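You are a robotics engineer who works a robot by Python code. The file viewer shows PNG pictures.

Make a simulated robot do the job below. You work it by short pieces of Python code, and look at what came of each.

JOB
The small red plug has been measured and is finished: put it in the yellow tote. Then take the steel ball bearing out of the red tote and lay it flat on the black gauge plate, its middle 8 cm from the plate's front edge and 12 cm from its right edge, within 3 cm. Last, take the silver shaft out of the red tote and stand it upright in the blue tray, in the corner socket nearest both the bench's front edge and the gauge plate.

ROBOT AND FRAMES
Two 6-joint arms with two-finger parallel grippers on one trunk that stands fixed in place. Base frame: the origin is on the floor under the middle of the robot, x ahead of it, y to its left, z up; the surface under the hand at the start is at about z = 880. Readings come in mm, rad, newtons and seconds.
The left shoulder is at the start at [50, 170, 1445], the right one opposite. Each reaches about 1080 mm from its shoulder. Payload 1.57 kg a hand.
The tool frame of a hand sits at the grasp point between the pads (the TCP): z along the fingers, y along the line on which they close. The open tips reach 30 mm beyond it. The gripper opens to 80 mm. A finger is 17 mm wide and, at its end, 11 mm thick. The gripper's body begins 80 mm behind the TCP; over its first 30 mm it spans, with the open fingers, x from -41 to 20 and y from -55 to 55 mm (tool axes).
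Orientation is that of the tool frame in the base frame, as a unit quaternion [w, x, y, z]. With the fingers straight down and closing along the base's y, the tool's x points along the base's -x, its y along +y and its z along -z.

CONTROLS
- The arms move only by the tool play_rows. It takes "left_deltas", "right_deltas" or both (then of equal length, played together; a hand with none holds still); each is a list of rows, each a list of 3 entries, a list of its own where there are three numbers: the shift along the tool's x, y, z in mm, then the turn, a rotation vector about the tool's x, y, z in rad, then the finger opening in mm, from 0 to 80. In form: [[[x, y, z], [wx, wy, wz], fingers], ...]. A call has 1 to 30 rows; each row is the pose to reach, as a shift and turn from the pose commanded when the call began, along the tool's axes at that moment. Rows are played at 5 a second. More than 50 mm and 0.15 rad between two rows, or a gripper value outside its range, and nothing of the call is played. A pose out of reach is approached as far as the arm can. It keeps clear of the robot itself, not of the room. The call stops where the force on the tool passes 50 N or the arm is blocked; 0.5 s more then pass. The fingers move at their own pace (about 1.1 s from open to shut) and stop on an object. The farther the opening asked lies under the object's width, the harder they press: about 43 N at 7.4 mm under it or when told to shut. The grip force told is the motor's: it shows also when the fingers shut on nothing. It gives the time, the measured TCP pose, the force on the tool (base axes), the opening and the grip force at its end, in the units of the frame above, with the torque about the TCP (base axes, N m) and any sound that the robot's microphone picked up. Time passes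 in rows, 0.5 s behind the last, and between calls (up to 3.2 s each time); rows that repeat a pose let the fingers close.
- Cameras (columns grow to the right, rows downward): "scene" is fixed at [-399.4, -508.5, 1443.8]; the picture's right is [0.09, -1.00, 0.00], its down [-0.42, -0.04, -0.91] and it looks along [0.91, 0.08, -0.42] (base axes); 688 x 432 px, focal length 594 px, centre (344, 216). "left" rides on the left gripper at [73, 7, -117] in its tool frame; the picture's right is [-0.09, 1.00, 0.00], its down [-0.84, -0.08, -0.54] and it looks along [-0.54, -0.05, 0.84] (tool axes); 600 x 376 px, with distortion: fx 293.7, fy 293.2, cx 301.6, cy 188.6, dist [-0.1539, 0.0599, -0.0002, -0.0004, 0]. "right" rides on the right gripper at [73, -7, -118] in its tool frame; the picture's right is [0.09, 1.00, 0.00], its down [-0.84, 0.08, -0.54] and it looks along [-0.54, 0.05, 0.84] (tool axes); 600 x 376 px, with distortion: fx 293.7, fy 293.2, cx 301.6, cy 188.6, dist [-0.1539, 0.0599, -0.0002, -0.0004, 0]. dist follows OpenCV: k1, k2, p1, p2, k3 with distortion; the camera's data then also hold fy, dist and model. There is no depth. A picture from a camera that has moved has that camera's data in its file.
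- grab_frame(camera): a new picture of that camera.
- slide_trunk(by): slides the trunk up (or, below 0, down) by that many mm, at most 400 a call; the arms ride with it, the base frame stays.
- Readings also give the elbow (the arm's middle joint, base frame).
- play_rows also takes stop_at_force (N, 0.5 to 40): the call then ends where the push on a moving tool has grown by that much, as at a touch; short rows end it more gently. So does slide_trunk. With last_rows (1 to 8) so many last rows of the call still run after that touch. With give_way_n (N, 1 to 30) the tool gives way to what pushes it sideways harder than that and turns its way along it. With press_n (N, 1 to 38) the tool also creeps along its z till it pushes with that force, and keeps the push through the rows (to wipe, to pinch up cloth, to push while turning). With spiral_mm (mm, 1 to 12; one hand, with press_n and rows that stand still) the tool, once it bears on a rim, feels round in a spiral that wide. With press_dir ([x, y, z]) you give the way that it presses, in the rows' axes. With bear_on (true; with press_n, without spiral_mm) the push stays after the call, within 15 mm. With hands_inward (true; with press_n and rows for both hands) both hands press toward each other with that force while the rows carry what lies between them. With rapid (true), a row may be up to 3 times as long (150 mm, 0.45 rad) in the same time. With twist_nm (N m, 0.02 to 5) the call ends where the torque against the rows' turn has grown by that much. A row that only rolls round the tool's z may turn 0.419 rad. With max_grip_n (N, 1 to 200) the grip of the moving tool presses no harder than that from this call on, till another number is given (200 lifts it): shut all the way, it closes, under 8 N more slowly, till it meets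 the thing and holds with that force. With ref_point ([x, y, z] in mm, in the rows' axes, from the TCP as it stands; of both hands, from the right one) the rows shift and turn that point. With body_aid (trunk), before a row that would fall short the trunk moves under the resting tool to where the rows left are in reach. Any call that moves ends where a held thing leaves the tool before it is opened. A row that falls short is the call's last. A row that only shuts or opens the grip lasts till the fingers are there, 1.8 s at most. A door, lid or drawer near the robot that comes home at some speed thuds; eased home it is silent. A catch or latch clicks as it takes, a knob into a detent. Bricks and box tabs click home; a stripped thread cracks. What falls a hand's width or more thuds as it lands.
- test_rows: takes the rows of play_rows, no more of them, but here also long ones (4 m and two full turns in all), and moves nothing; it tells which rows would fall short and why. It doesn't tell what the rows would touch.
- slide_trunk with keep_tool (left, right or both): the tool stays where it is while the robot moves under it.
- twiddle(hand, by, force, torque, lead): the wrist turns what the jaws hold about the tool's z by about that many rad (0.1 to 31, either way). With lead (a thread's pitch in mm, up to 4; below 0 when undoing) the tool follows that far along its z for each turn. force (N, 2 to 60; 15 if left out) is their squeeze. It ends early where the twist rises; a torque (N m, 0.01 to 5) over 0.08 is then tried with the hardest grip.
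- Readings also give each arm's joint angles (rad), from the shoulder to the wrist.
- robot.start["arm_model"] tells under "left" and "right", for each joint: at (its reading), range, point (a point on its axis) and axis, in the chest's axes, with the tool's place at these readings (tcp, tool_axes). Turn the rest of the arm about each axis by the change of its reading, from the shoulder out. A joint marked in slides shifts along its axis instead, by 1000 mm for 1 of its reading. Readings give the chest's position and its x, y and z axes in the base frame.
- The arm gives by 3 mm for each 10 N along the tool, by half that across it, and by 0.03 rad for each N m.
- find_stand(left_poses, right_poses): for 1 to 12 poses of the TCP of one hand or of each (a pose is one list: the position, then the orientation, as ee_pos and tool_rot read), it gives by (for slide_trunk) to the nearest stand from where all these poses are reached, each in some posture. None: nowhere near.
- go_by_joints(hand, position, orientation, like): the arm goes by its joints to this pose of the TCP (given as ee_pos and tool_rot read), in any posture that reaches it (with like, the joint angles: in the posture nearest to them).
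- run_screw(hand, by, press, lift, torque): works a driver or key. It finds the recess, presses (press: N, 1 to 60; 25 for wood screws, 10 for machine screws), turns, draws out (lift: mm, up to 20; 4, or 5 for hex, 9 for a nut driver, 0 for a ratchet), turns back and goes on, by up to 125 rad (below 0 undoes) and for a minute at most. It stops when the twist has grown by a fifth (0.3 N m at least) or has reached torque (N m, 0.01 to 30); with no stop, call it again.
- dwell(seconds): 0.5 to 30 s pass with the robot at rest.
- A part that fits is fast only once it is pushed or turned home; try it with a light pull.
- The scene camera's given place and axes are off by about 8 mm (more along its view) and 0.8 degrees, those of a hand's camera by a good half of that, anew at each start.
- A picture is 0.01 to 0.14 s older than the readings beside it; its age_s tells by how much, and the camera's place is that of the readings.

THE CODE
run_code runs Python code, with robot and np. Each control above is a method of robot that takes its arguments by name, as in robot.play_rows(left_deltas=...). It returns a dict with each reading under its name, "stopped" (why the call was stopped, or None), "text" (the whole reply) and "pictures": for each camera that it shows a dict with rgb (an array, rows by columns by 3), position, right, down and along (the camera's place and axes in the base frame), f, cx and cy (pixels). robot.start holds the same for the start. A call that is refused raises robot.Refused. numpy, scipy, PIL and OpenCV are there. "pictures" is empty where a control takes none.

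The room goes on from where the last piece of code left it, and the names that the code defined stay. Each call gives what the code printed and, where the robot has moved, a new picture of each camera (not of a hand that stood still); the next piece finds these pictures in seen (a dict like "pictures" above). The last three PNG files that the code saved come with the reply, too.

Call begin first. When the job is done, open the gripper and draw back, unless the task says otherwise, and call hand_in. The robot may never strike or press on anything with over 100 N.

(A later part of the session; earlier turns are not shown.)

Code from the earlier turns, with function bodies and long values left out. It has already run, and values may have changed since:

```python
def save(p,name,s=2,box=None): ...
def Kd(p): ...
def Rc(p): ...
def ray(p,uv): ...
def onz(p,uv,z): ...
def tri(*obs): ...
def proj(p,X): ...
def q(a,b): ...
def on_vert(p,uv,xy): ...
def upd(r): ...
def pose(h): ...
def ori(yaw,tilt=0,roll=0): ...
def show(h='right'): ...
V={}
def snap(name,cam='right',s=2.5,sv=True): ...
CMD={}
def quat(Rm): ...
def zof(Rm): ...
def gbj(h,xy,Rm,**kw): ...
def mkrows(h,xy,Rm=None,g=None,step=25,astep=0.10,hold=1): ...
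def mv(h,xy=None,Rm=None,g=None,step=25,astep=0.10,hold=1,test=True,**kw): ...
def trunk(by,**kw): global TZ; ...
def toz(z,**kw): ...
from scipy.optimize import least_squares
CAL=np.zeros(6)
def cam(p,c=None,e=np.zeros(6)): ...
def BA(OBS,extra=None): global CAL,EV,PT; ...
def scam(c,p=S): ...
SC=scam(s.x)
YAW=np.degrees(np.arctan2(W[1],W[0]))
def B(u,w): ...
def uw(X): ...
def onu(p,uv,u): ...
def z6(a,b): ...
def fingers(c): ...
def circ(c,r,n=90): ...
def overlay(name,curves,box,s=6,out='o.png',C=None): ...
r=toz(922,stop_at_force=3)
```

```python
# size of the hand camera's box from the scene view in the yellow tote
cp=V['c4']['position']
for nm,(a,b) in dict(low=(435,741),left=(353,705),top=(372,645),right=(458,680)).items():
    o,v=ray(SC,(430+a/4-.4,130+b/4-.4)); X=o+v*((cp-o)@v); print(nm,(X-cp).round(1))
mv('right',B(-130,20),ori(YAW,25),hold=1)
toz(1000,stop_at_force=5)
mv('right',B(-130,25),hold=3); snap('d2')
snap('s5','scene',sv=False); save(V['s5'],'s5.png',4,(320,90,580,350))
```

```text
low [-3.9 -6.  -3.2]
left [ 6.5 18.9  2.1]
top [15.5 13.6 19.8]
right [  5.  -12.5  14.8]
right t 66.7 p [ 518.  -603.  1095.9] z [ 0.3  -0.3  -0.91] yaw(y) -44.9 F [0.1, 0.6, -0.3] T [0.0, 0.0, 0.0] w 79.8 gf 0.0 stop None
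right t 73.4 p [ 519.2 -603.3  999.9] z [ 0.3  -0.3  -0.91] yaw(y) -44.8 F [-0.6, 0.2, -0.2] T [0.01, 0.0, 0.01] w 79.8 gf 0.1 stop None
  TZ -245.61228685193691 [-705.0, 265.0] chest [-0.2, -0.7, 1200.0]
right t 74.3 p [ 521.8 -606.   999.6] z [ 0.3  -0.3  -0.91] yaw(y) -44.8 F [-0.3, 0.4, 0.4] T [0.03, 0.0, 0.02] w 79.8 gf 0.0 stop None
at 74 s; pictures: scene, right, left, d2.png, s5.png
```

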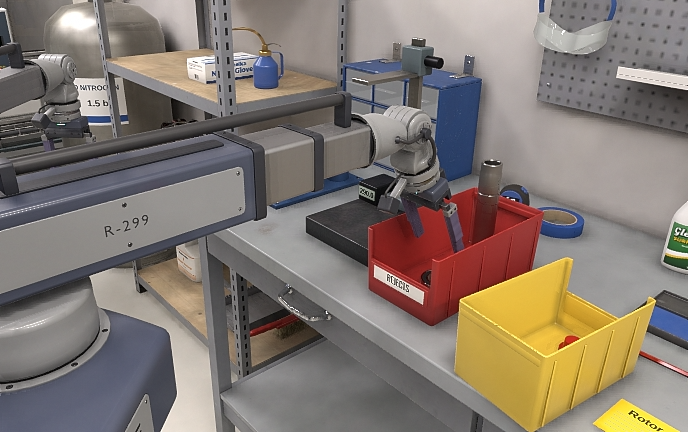

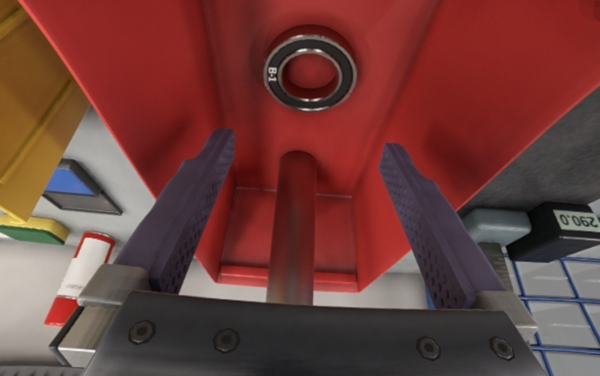

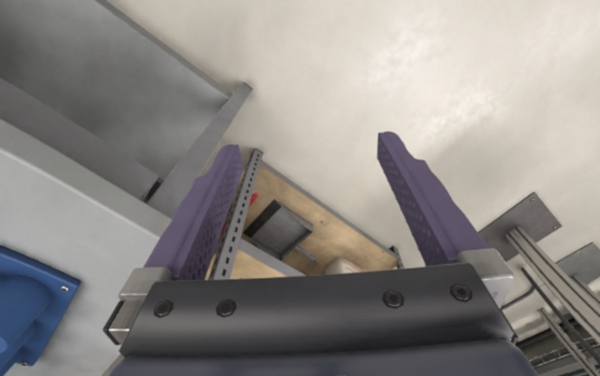

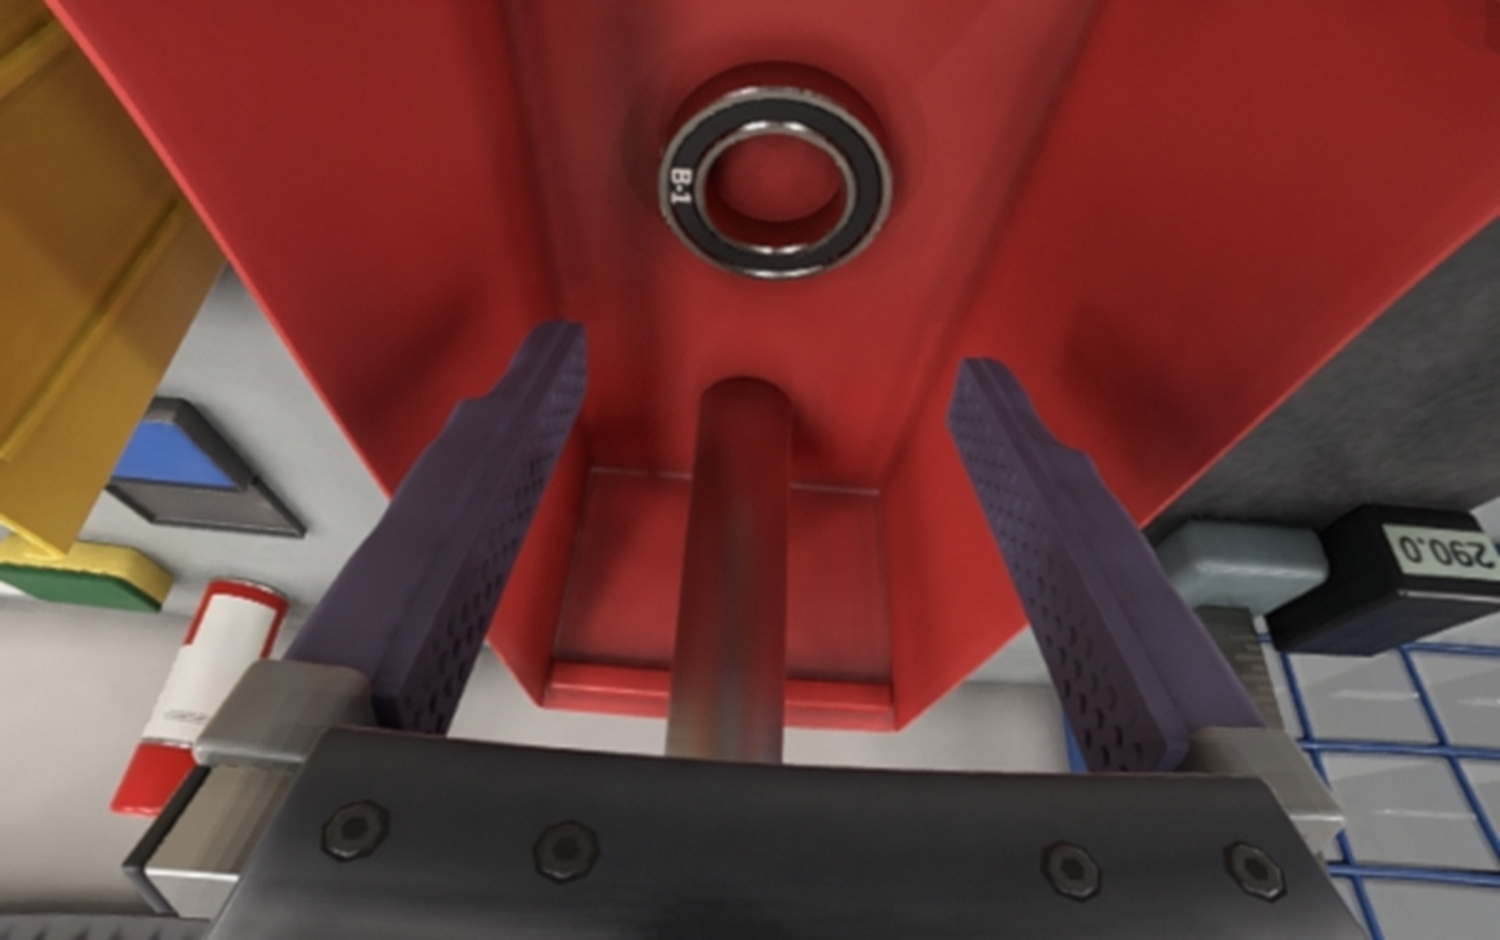

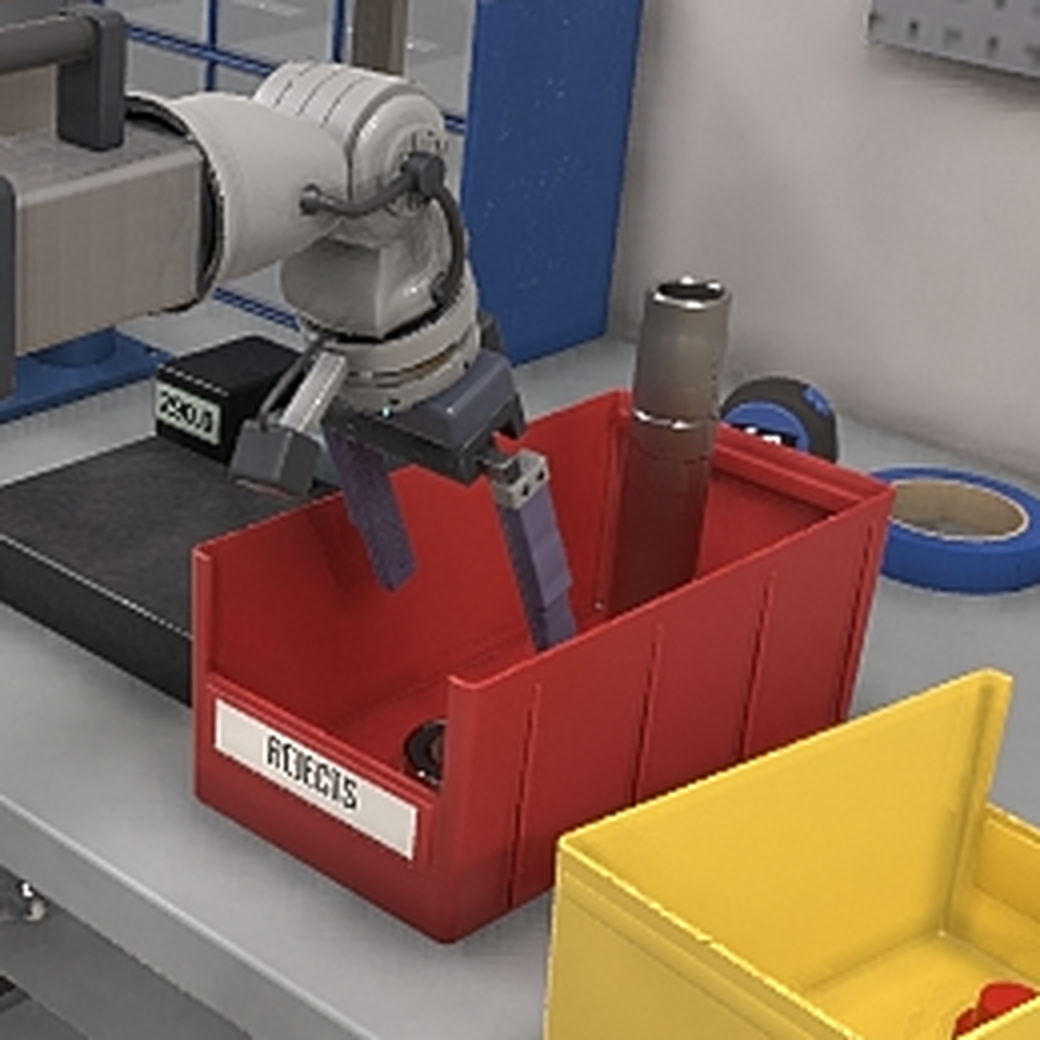

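```python
def fitcirc(obs,z=None,x0=None):
    def res(x):
        out=[]
        zz=x[2] if z is None else z
        for v,pts in obs.items():
            C=cam(v,CAL,EV.get(v,np.zeros(6)))
            for uv in pts:
                X=onz(C,q(*uv),zz); out.append(np.linalg.norm(X[:2]-x[:2])-x[3])
        return np.array(out+[(x[2]-x0[2])*1e-3])
    s=least_squares(res,x0); return s.x,s.fun[:-1].round(1)
ob=dict(d2=[(657,186),(893,190),(775,86),(775,280)],d1=[(688,97),(866,98),(777,13),(776,179)],c1=[(681,168),(838,172),(760,99),(758,236)],a1=[(758,262),(870,264),(814,210),(813,317)])
for z in (None,899.5):
    x,f=fitcirc(ob,z,np.r_[PT['bear'],34]); print(x,uw(x[:3]),f)
x,f=fitcirc({'d2':ob['d2']},899.5,np.r_[PT['bear'],34]); print(x,uw(x[:3]),f)
be=np.r_[x[:2],899.5]
overlay('d2',[circ(be,x[3]),circ(be,20),circ(be-[0,0,15],x[3]),circ(be-[0,0,15],20)],(250,10,370,130),8,'o2.png')
```

```text
[ 537.82 -621.42  898.17   34.26] [-129.4   47.7  898.2] [-0.5  0.6 -0.4  0.2 -0.6  0.6 -0.6 -0.7  1.3 -0.1  0.1 -0.3  0.7 -0.2
 -0.2 -0. ]
[ 537.26 -620.97  892.66   34.09] [-129.5   46.9  892.7] [-0.6  0.6 -0.2 -0.2 -0.6  0.6 -0.6 -0.6  1.3 -0.   0.2 -0.4  0.8 -0.2
 -0.4  0.3]
[ 537.6  -620.51  892.66   34.  ] [-128.9   46.9  892.7] [ 0.1  0.1 -0.1 -0.1]
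at 74 s; pictures: o2.png
```

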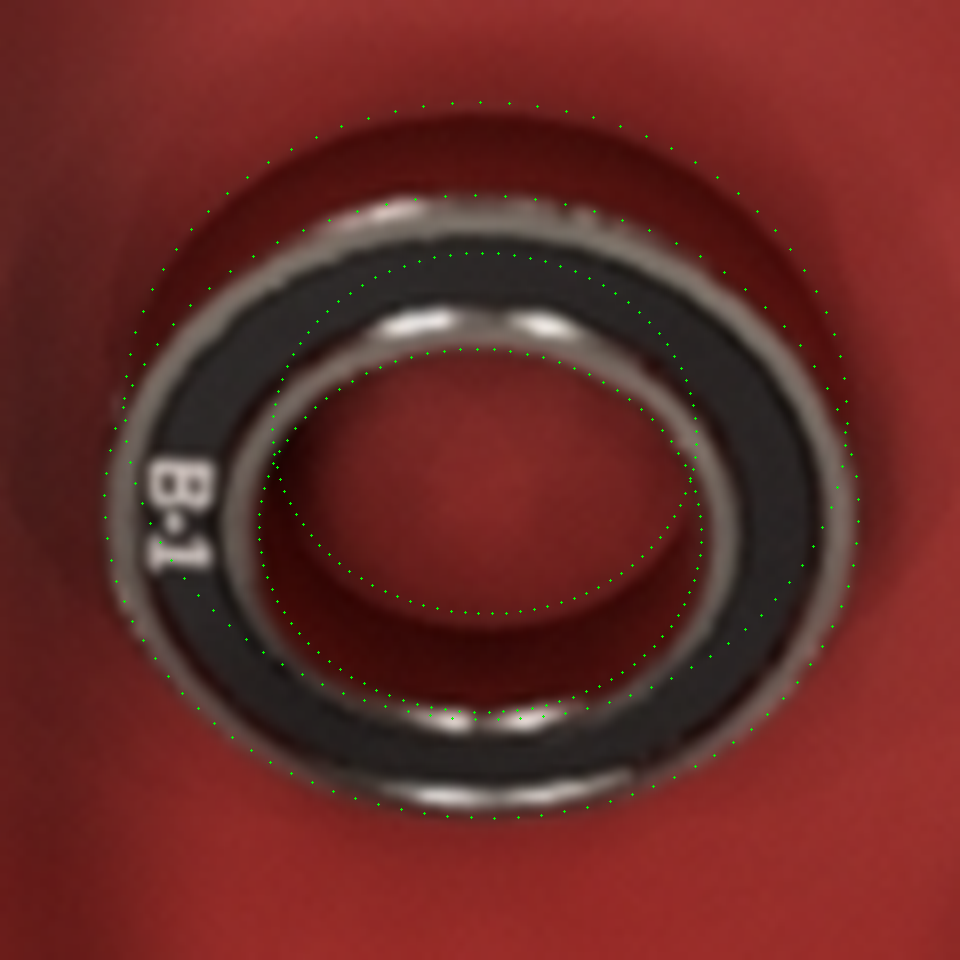

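```python
mv('right',B(-129.2,37),hold=2)
toz(935,stop_at_force=4)
snap('d3')
snap('s5','scene',sv=False); save(V['s5'],'s5.png',4,(320,90,580,350))
x,_=fitcirc({'d2':ob['d2']},898.5,np.r_[PT['bear'],34]); be=np.r_[x[:2],898.5]
p,Ra=pose('right'); print('bearing in tool',Ra.T@(be-p))
```

```text
right t 75.1 p [ 532.8 -613.6 1000. ] z [ 0.3  -0.3  -0.91] yaw(y) -44.8 F [-0.1, 0.8, 0.2] T [-0.03, 0.01, 0.0] w 79.8 gf 0.0 stop None
right t 79.6 p [ 533.  -614.1  934.3] z [ 0.3  -0.3  -0.91] yaw(y) -44.8 F [0.4, -0.2, 0.3] T [0.04, 0.03, 0.05] w 79.8 gf 0.1 stop None
  TZ -310.61228685193703 [-640.0, 330.0] chest [0.5, -1.7, 1135.7]
bearing in tool [ 7.33 -1.19 36.07]
at 80 s; pictures: scene, right, left, d3.png, s5.png
```

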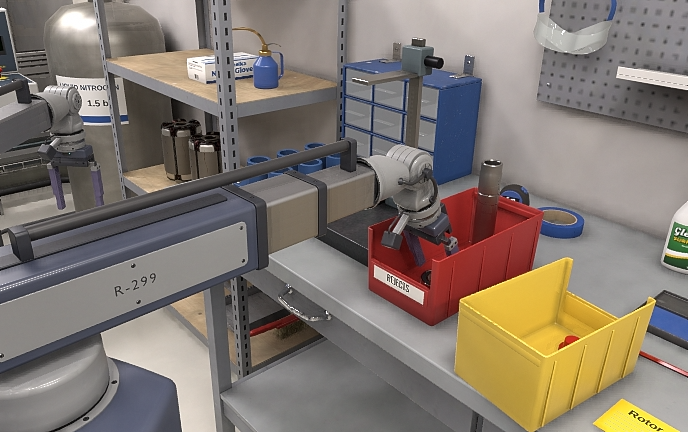

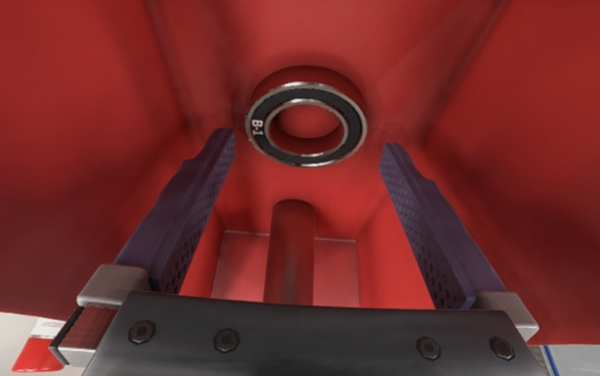

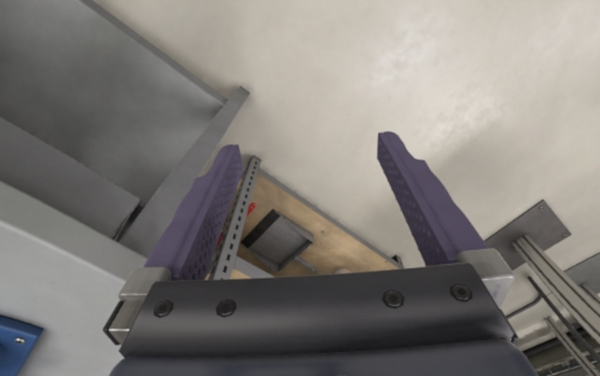

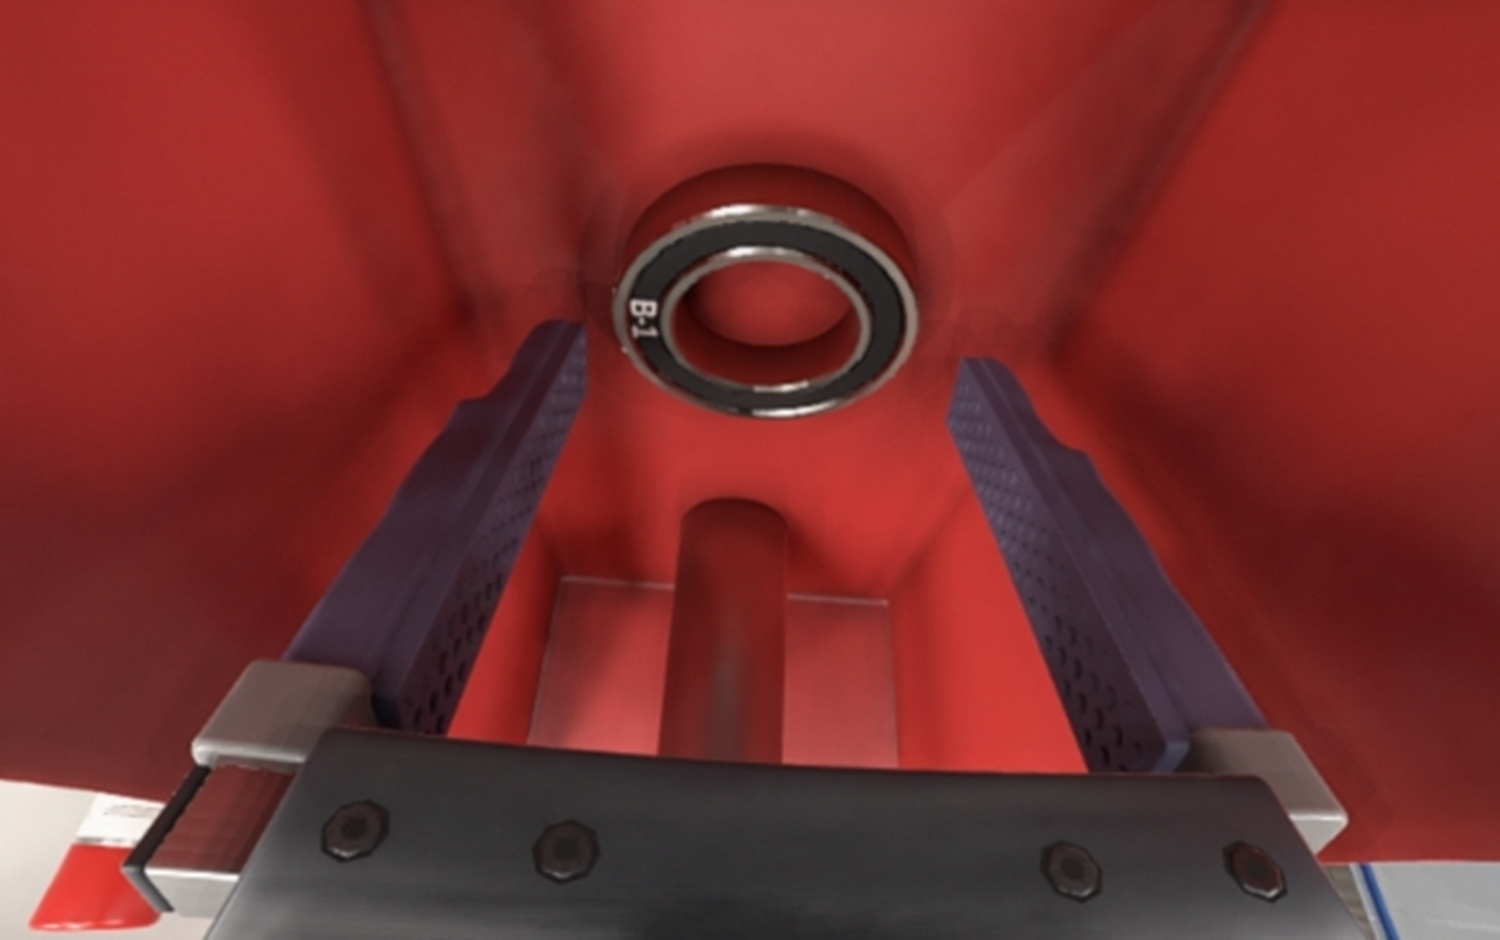

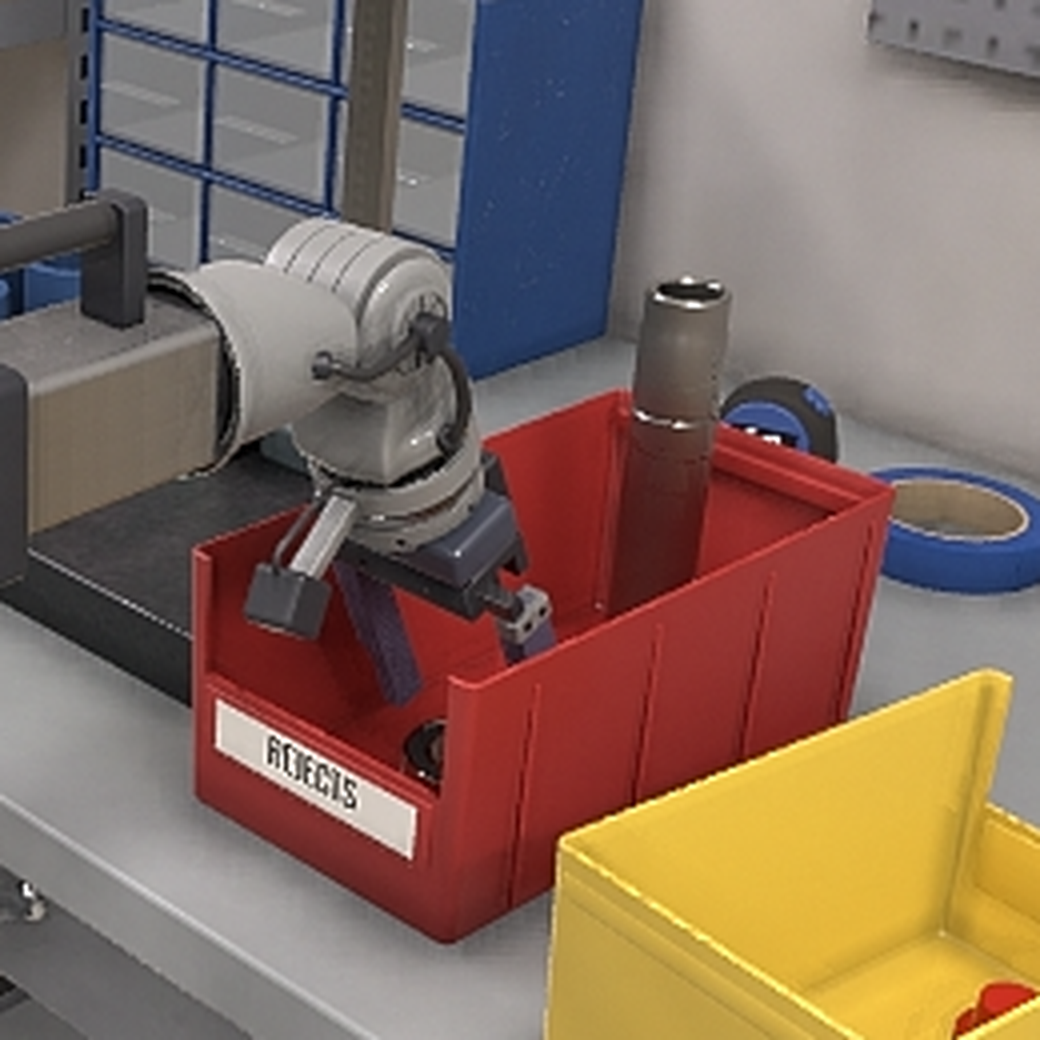

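```python
x,f=fitcirc({'d3':[(611,310),(919,320),(765,204),(772,420)]},898.5,np.r_[PT['bear'],34]); be=np.r_[x[:2],898.5]
p,Ra=pose('right'); print(x,f,uw(be),uw(p),'bearing in tool',Ra.T@(be-p))
d=uw(be)-uw(p)
c=uw(CMD['right'][0])
mv('right',B(c[0]+d[0],c[1]+d[1]-10.5),hold=2)
toz(918,stop_at_force=3)
snap('d4')
```

```text
[ 537.69 -621.65  892.66   34.25] [-0.1 -0.1  0.1  0.1] [-129.7   47.7  898.5] [-127.6   39.1  934.3] bearing in tool [ 7.23 -1.99 36.12]
right t 80.3 p [ 530.1 -613.9  934.3] z [ 0.3  -0.3  -0.91] yaw(y) -44.8 F [-0.5, -0.3, 0.8] T [-0.03, 0.02, 0.01] w 79.8 gf 0.1 stop None
right t 82.1 p [ 529.1 -613.6  918.5] z [ 0.3  -0.3  -0.91] yaw(y) -44.8 F [0.2, 0.6, 0.4] T [0.02, 0.0, 0.02] w 79.8 gf 0.2 stop None
  TZ -327.61228685193714 [-623.0, 347.0] chest [0.8, -0.3, 1119.2]
at 82 s; pictures: scene, right, left, d4.png
```

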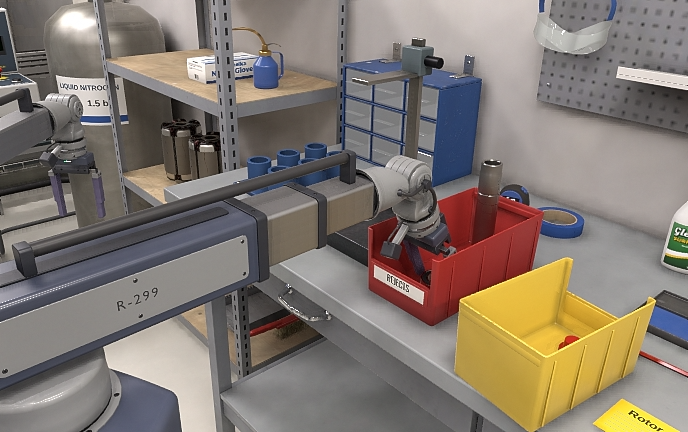

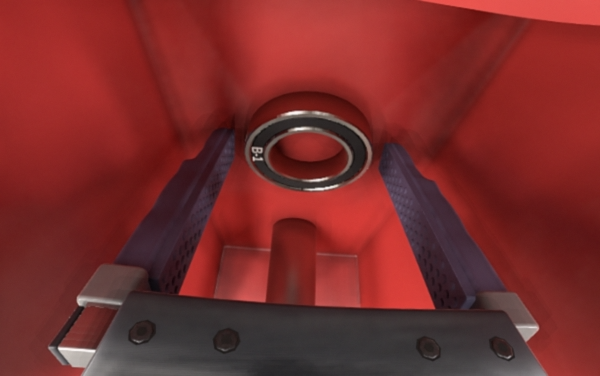

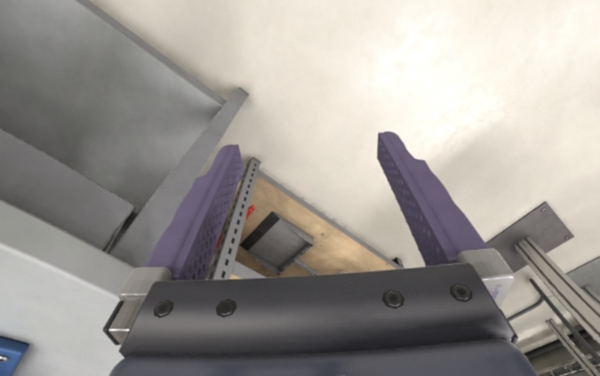

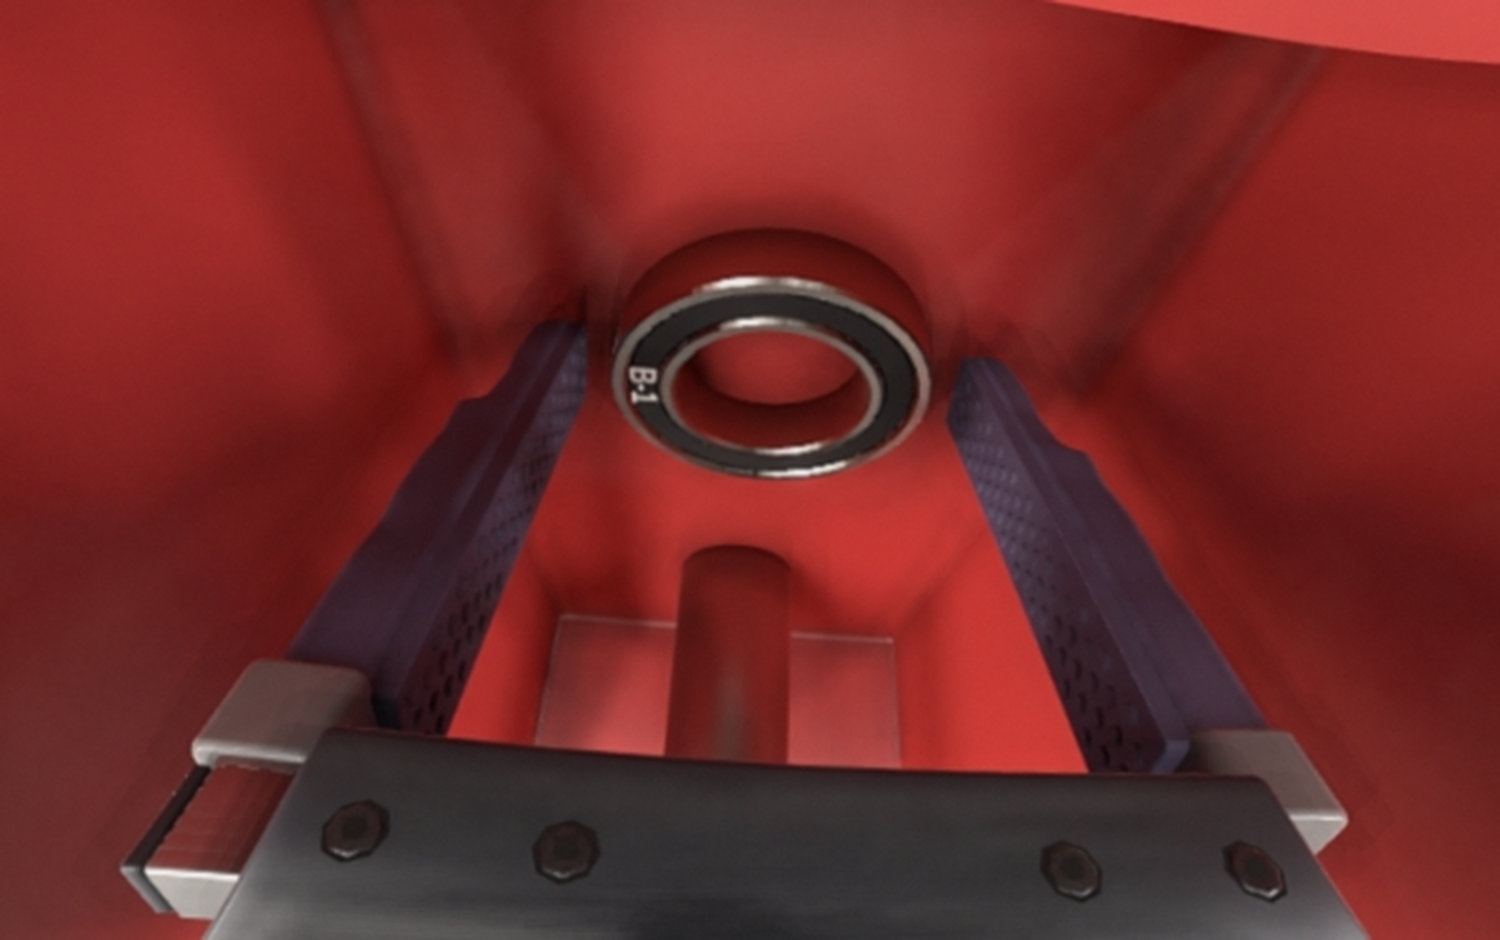

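```python
r=trunk(-7,stop_at_force=2.5)
if r['stopped']: trunk(1.5)
mv('right',g=0,hold=5,max_grip_n=35,test=False)
snap('d5')
```

```text
right t 83.2 p [ 530.  -613.7  915.1] z [ 0.3  -0.3  -0.91] yaw(y) -44.8 F [-0.2, -1.1, 2.7] T [0.06, 0.01, 0.0] w 79.7 gf 0.1 stop the force on the tool changed by as much as was asked; the commanded pose is now the measured one
  TZ -330.61228685193714 [-620.0, 350.0] chest [0.6, -0.0, 1114.4]
right t 84.0 p [ 529.2 -612.6  916. ] z [ 0.3  -0.3  -0.91] yaw(y) -44.8 F [-0.2, -0.5, 0.1] T [-0.01, -0.02, -0.03] w 79.8 gf 0.1 stop None
  TZ -329.11228685193714 [-622.0, 348.0] chest [0.7, 0.6, 1116.5]
right t 86.2 p [ 528.9 -612.7  916.2] z [ 0.3 -0.3 -0.9] yaw(y) -44.7 F [0.3, 0.2, 1.0] T [-0.04, 0.0, 0.0] w 65.3 gf 33.6 stop None
at 86 s; pictures: scene, right, d5.png
```

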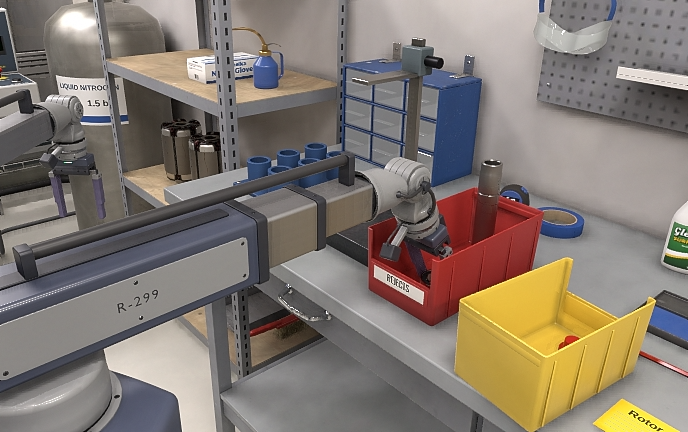

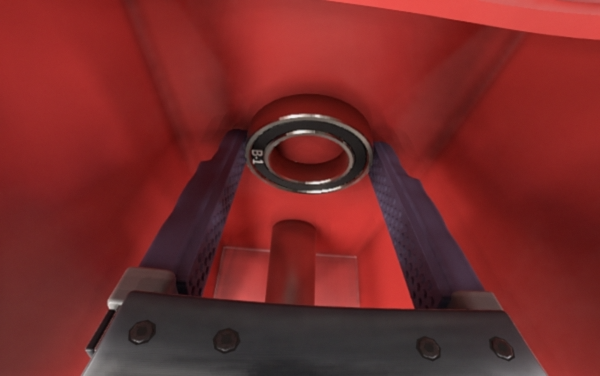

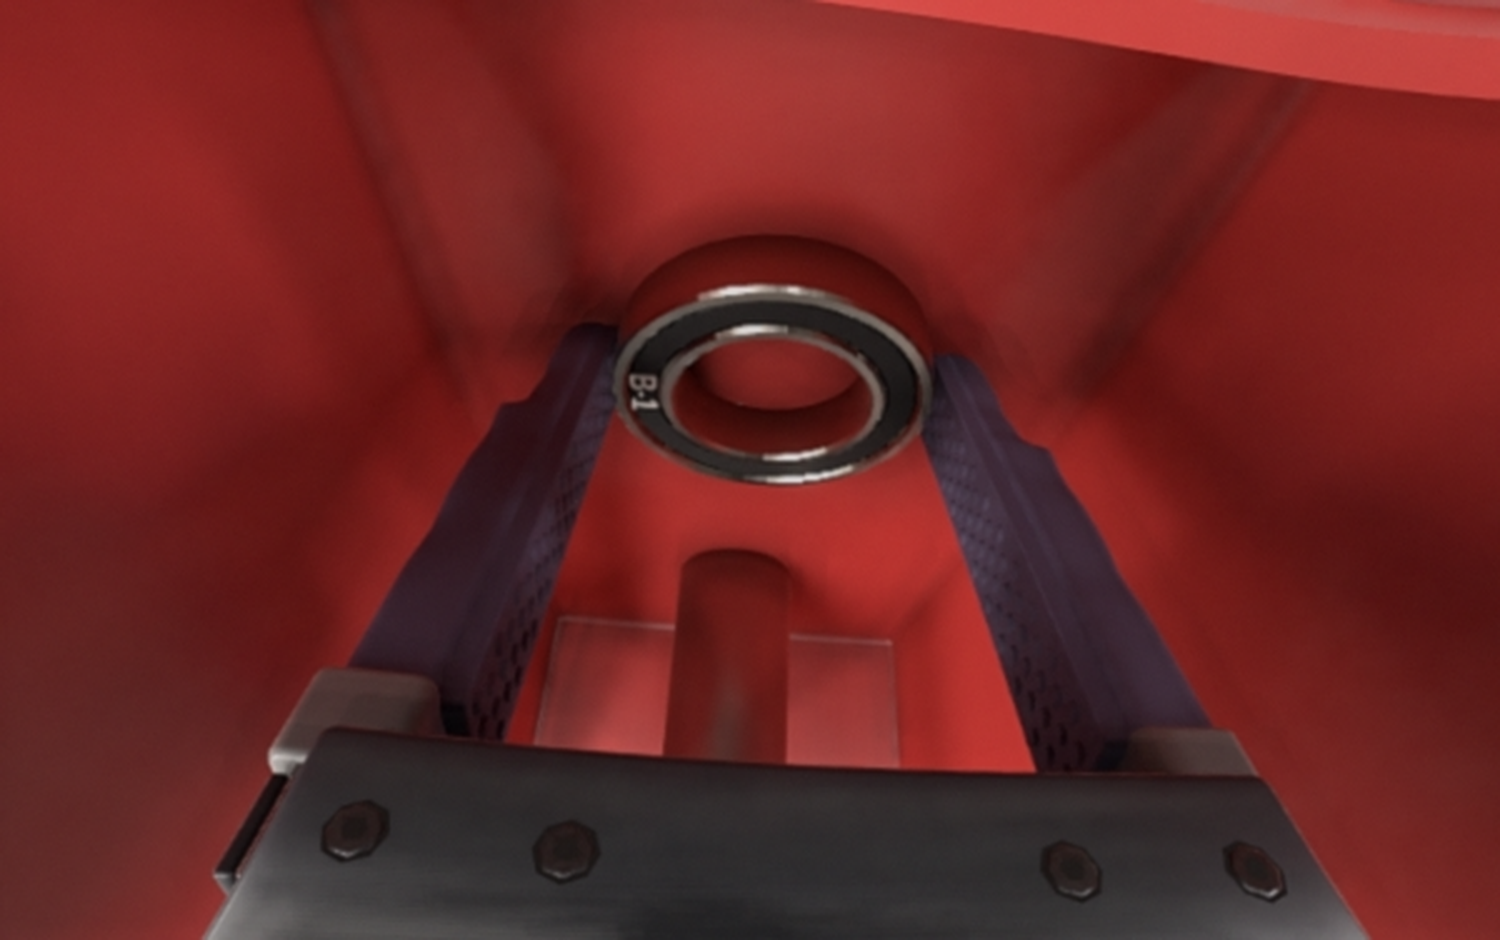

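```python
GRAB_B=pose('right')[0]
trunk(20,stop_at_force=8)
r=upd(robot.dwell(seconds=1.0)); print(r['right_ft_force'],r['right_grip_width'])
if r['right_grip_width']>63:
    toz(1075)
snap('d6'); snap('s5','scene',sv=False); save(V['s5'],'s5.png',4,(320,50,580,310))
```

```text
right t 88.0 p [ 530.4 -613.5  935.7] z [ 0.3 -0.3 -0.9] yaw(y) -44.8 F [-0.2, -0.1, -1.3] T [0.02, 0.04, 0.03] w 65.3 gf 34.6 stop None
  TZ -309.11228685193714 [-642.0, 328.0] chest [0.8, -1.7, 1135.6]
[-0.7, 0.3, -1.0] 65.3
right t 91.1 p [ 530.2 -614.4 1075.2] z [ 0.3 -0.3 -0.9] yaw(y) -44.8 F [-0.3, 0.1, -1.8] T [0.01, 0.01, 0.02] w 65.3 gf 33.4 stop None
  TZ -170.61228685193726 [-780.0, 190.0] chest [0.8, -1.0, 1273.3]
at 91 s; pictures: scene, right, left, d6.png, s5.png
```

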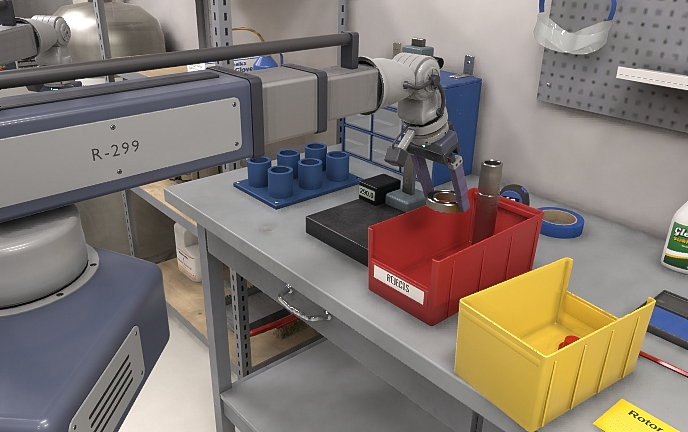

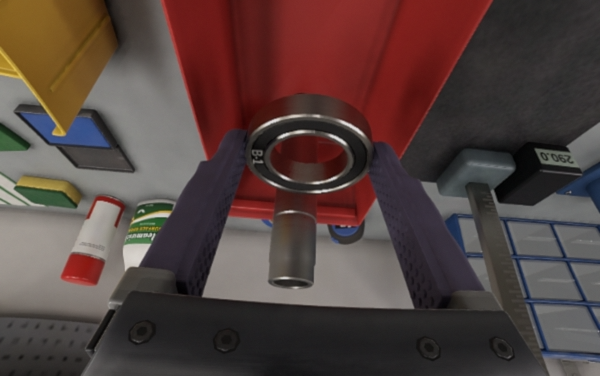

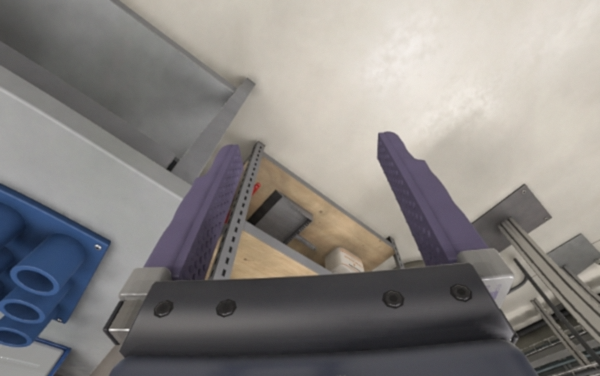

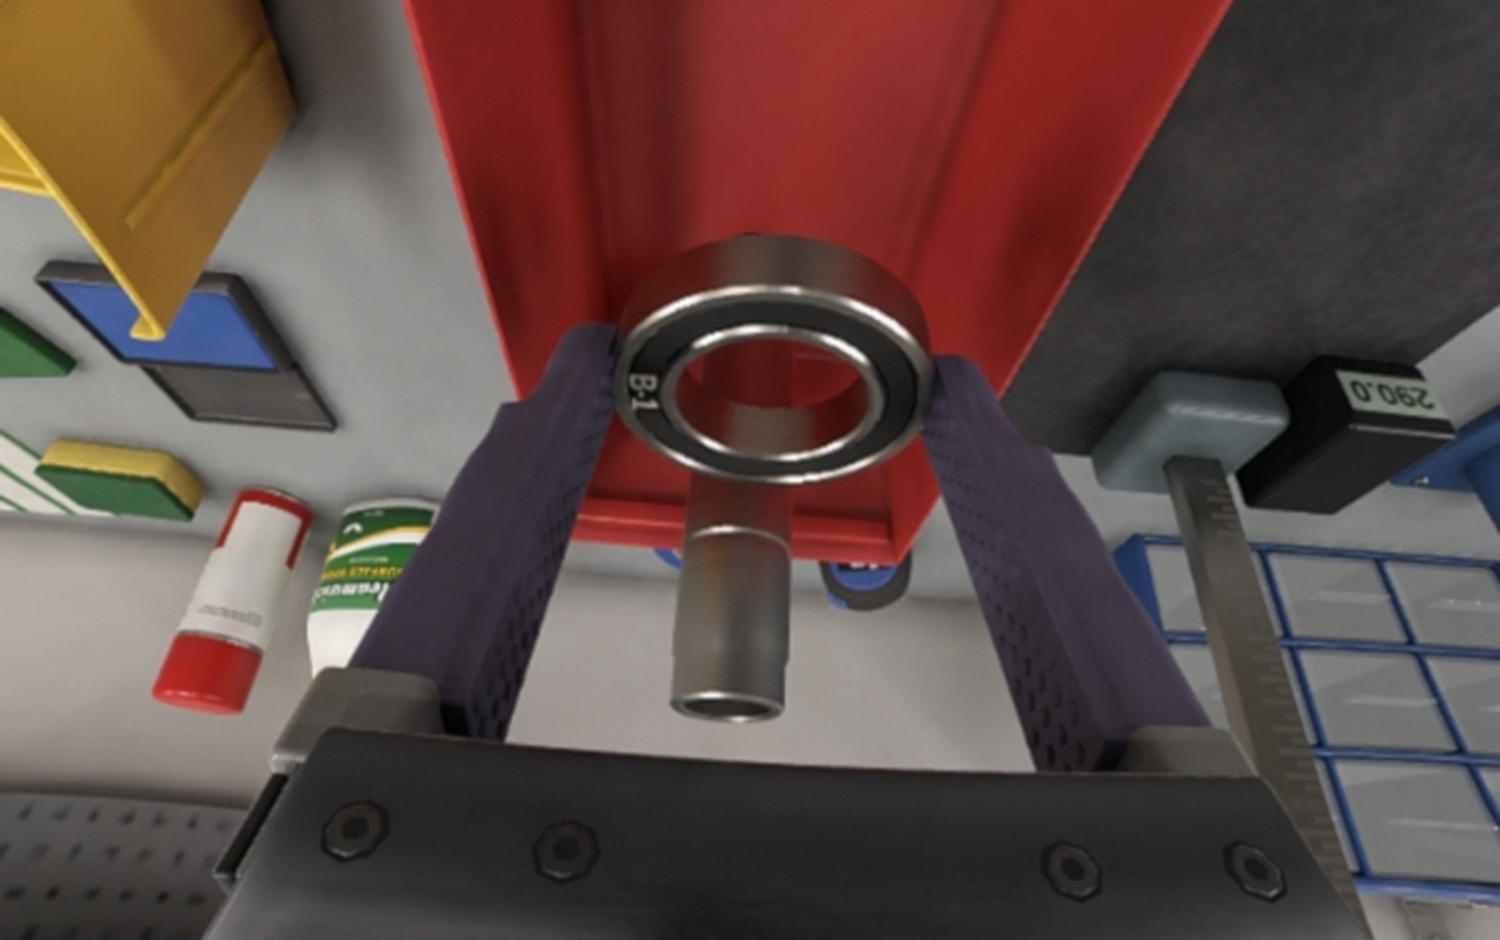

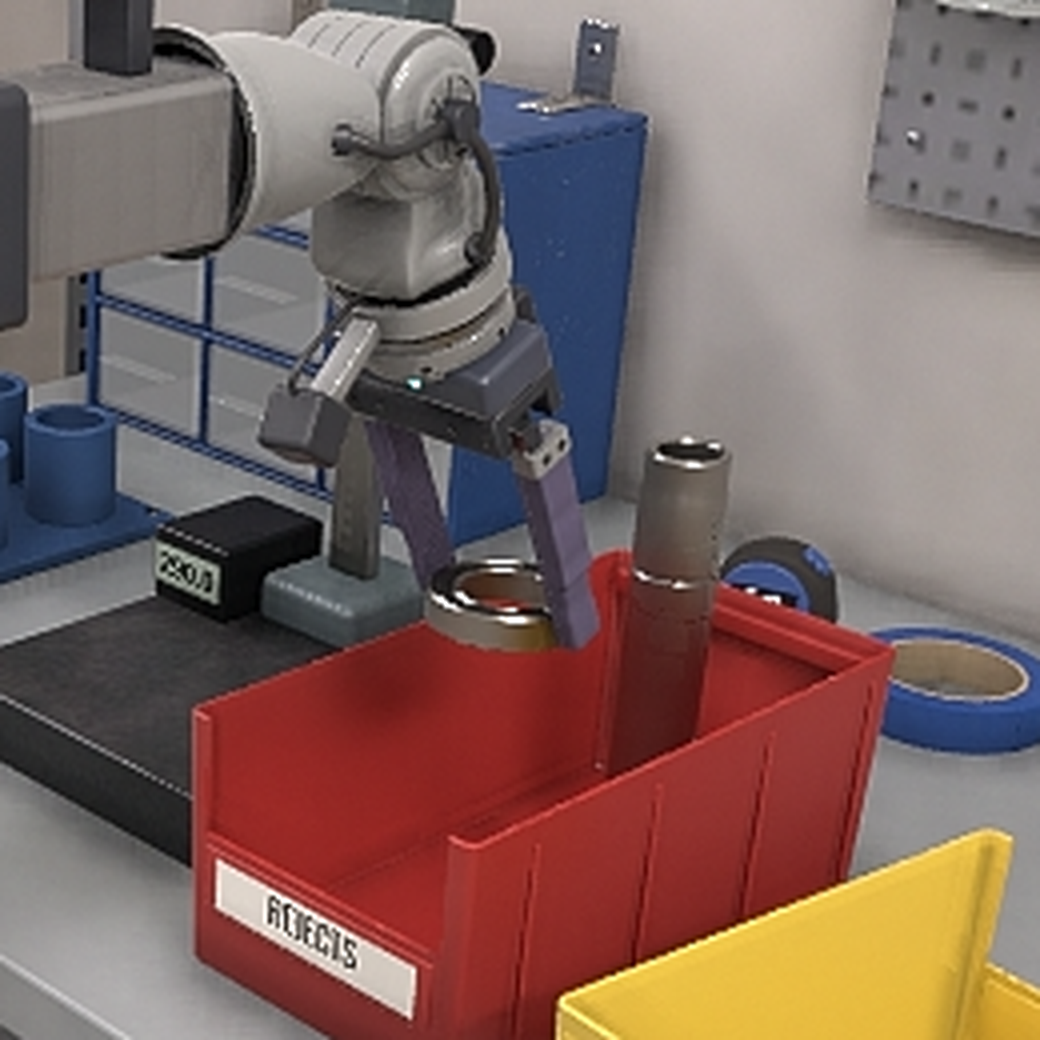

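```python
print(uw(GRAB_B),uw(be))
gbj('right',B(-125,10),ori(YAW,25))
mv('right',B(-60,-20),step=20,hold=0)
mv('right',B(120,-20),step=20,hold=2)
toz(964)
mv('right',B(120,30),step=10,hold=2,stop_at_force=5)
snap('e1'); snap('s5','scene',sv=False); save(V['s5'],'s5.png',4.5,(250,30,480,270))
```

```text
[-129.5   35.2  916.2] [-129.7   47.7  898.5]
right t 91.9 p [ 514.9 -591.8 1074.9] z [ 0.3  -0.3  -0.91] yaw(y) -44.8 F [-0.5, -0.2, -1.6] T [0.03, 0.0, 0.0] w 65.3 gf 34.1 stop None
right t 93.4 p [ 538.8 -526.2 1073.9] z [ 0.3  -0.3  -0.91] yaw(y) -44.7 F [-0.7, 0.1, -1.8] T [0.01, 0.01, 0.04] w 65.3 gf 34.0 stop None
right t 95.7 p [ 664.7 -396.9 1074.8] z [ 0.3  -0.3  -0.91] yaw(y) -44.8 F [0.6, 0.0, -2.4] T [-0.01, -0.01, 0.02] w 65.3 gf 33.8 stop None
right t 97.5 p [ 665.7 -397.3  964.1] z [ 0.3  -0.3  -0.91] yaw(y) -44.8 F [-0.5, 0.6, -2.5] T [0.01, 0.0, -0.01] w 65.3 gf 33.7 stop None
  TZ -281.6122868519368 [-669.0, 301.0] chest [-0.3, -0.7, 1163.9]
right t 100.4 p [ 701.7 -432.3  963.3] z [ 0.3  -0.3  -0.91] yaw(y) -44.8 F [0.0, -0.4, -1.2] T [-0.03, 0.01, 0.02] w 65.3 gf 34.0 stop None
at 100 s; pictures: scene, right, left, e1.png, s5.png
```

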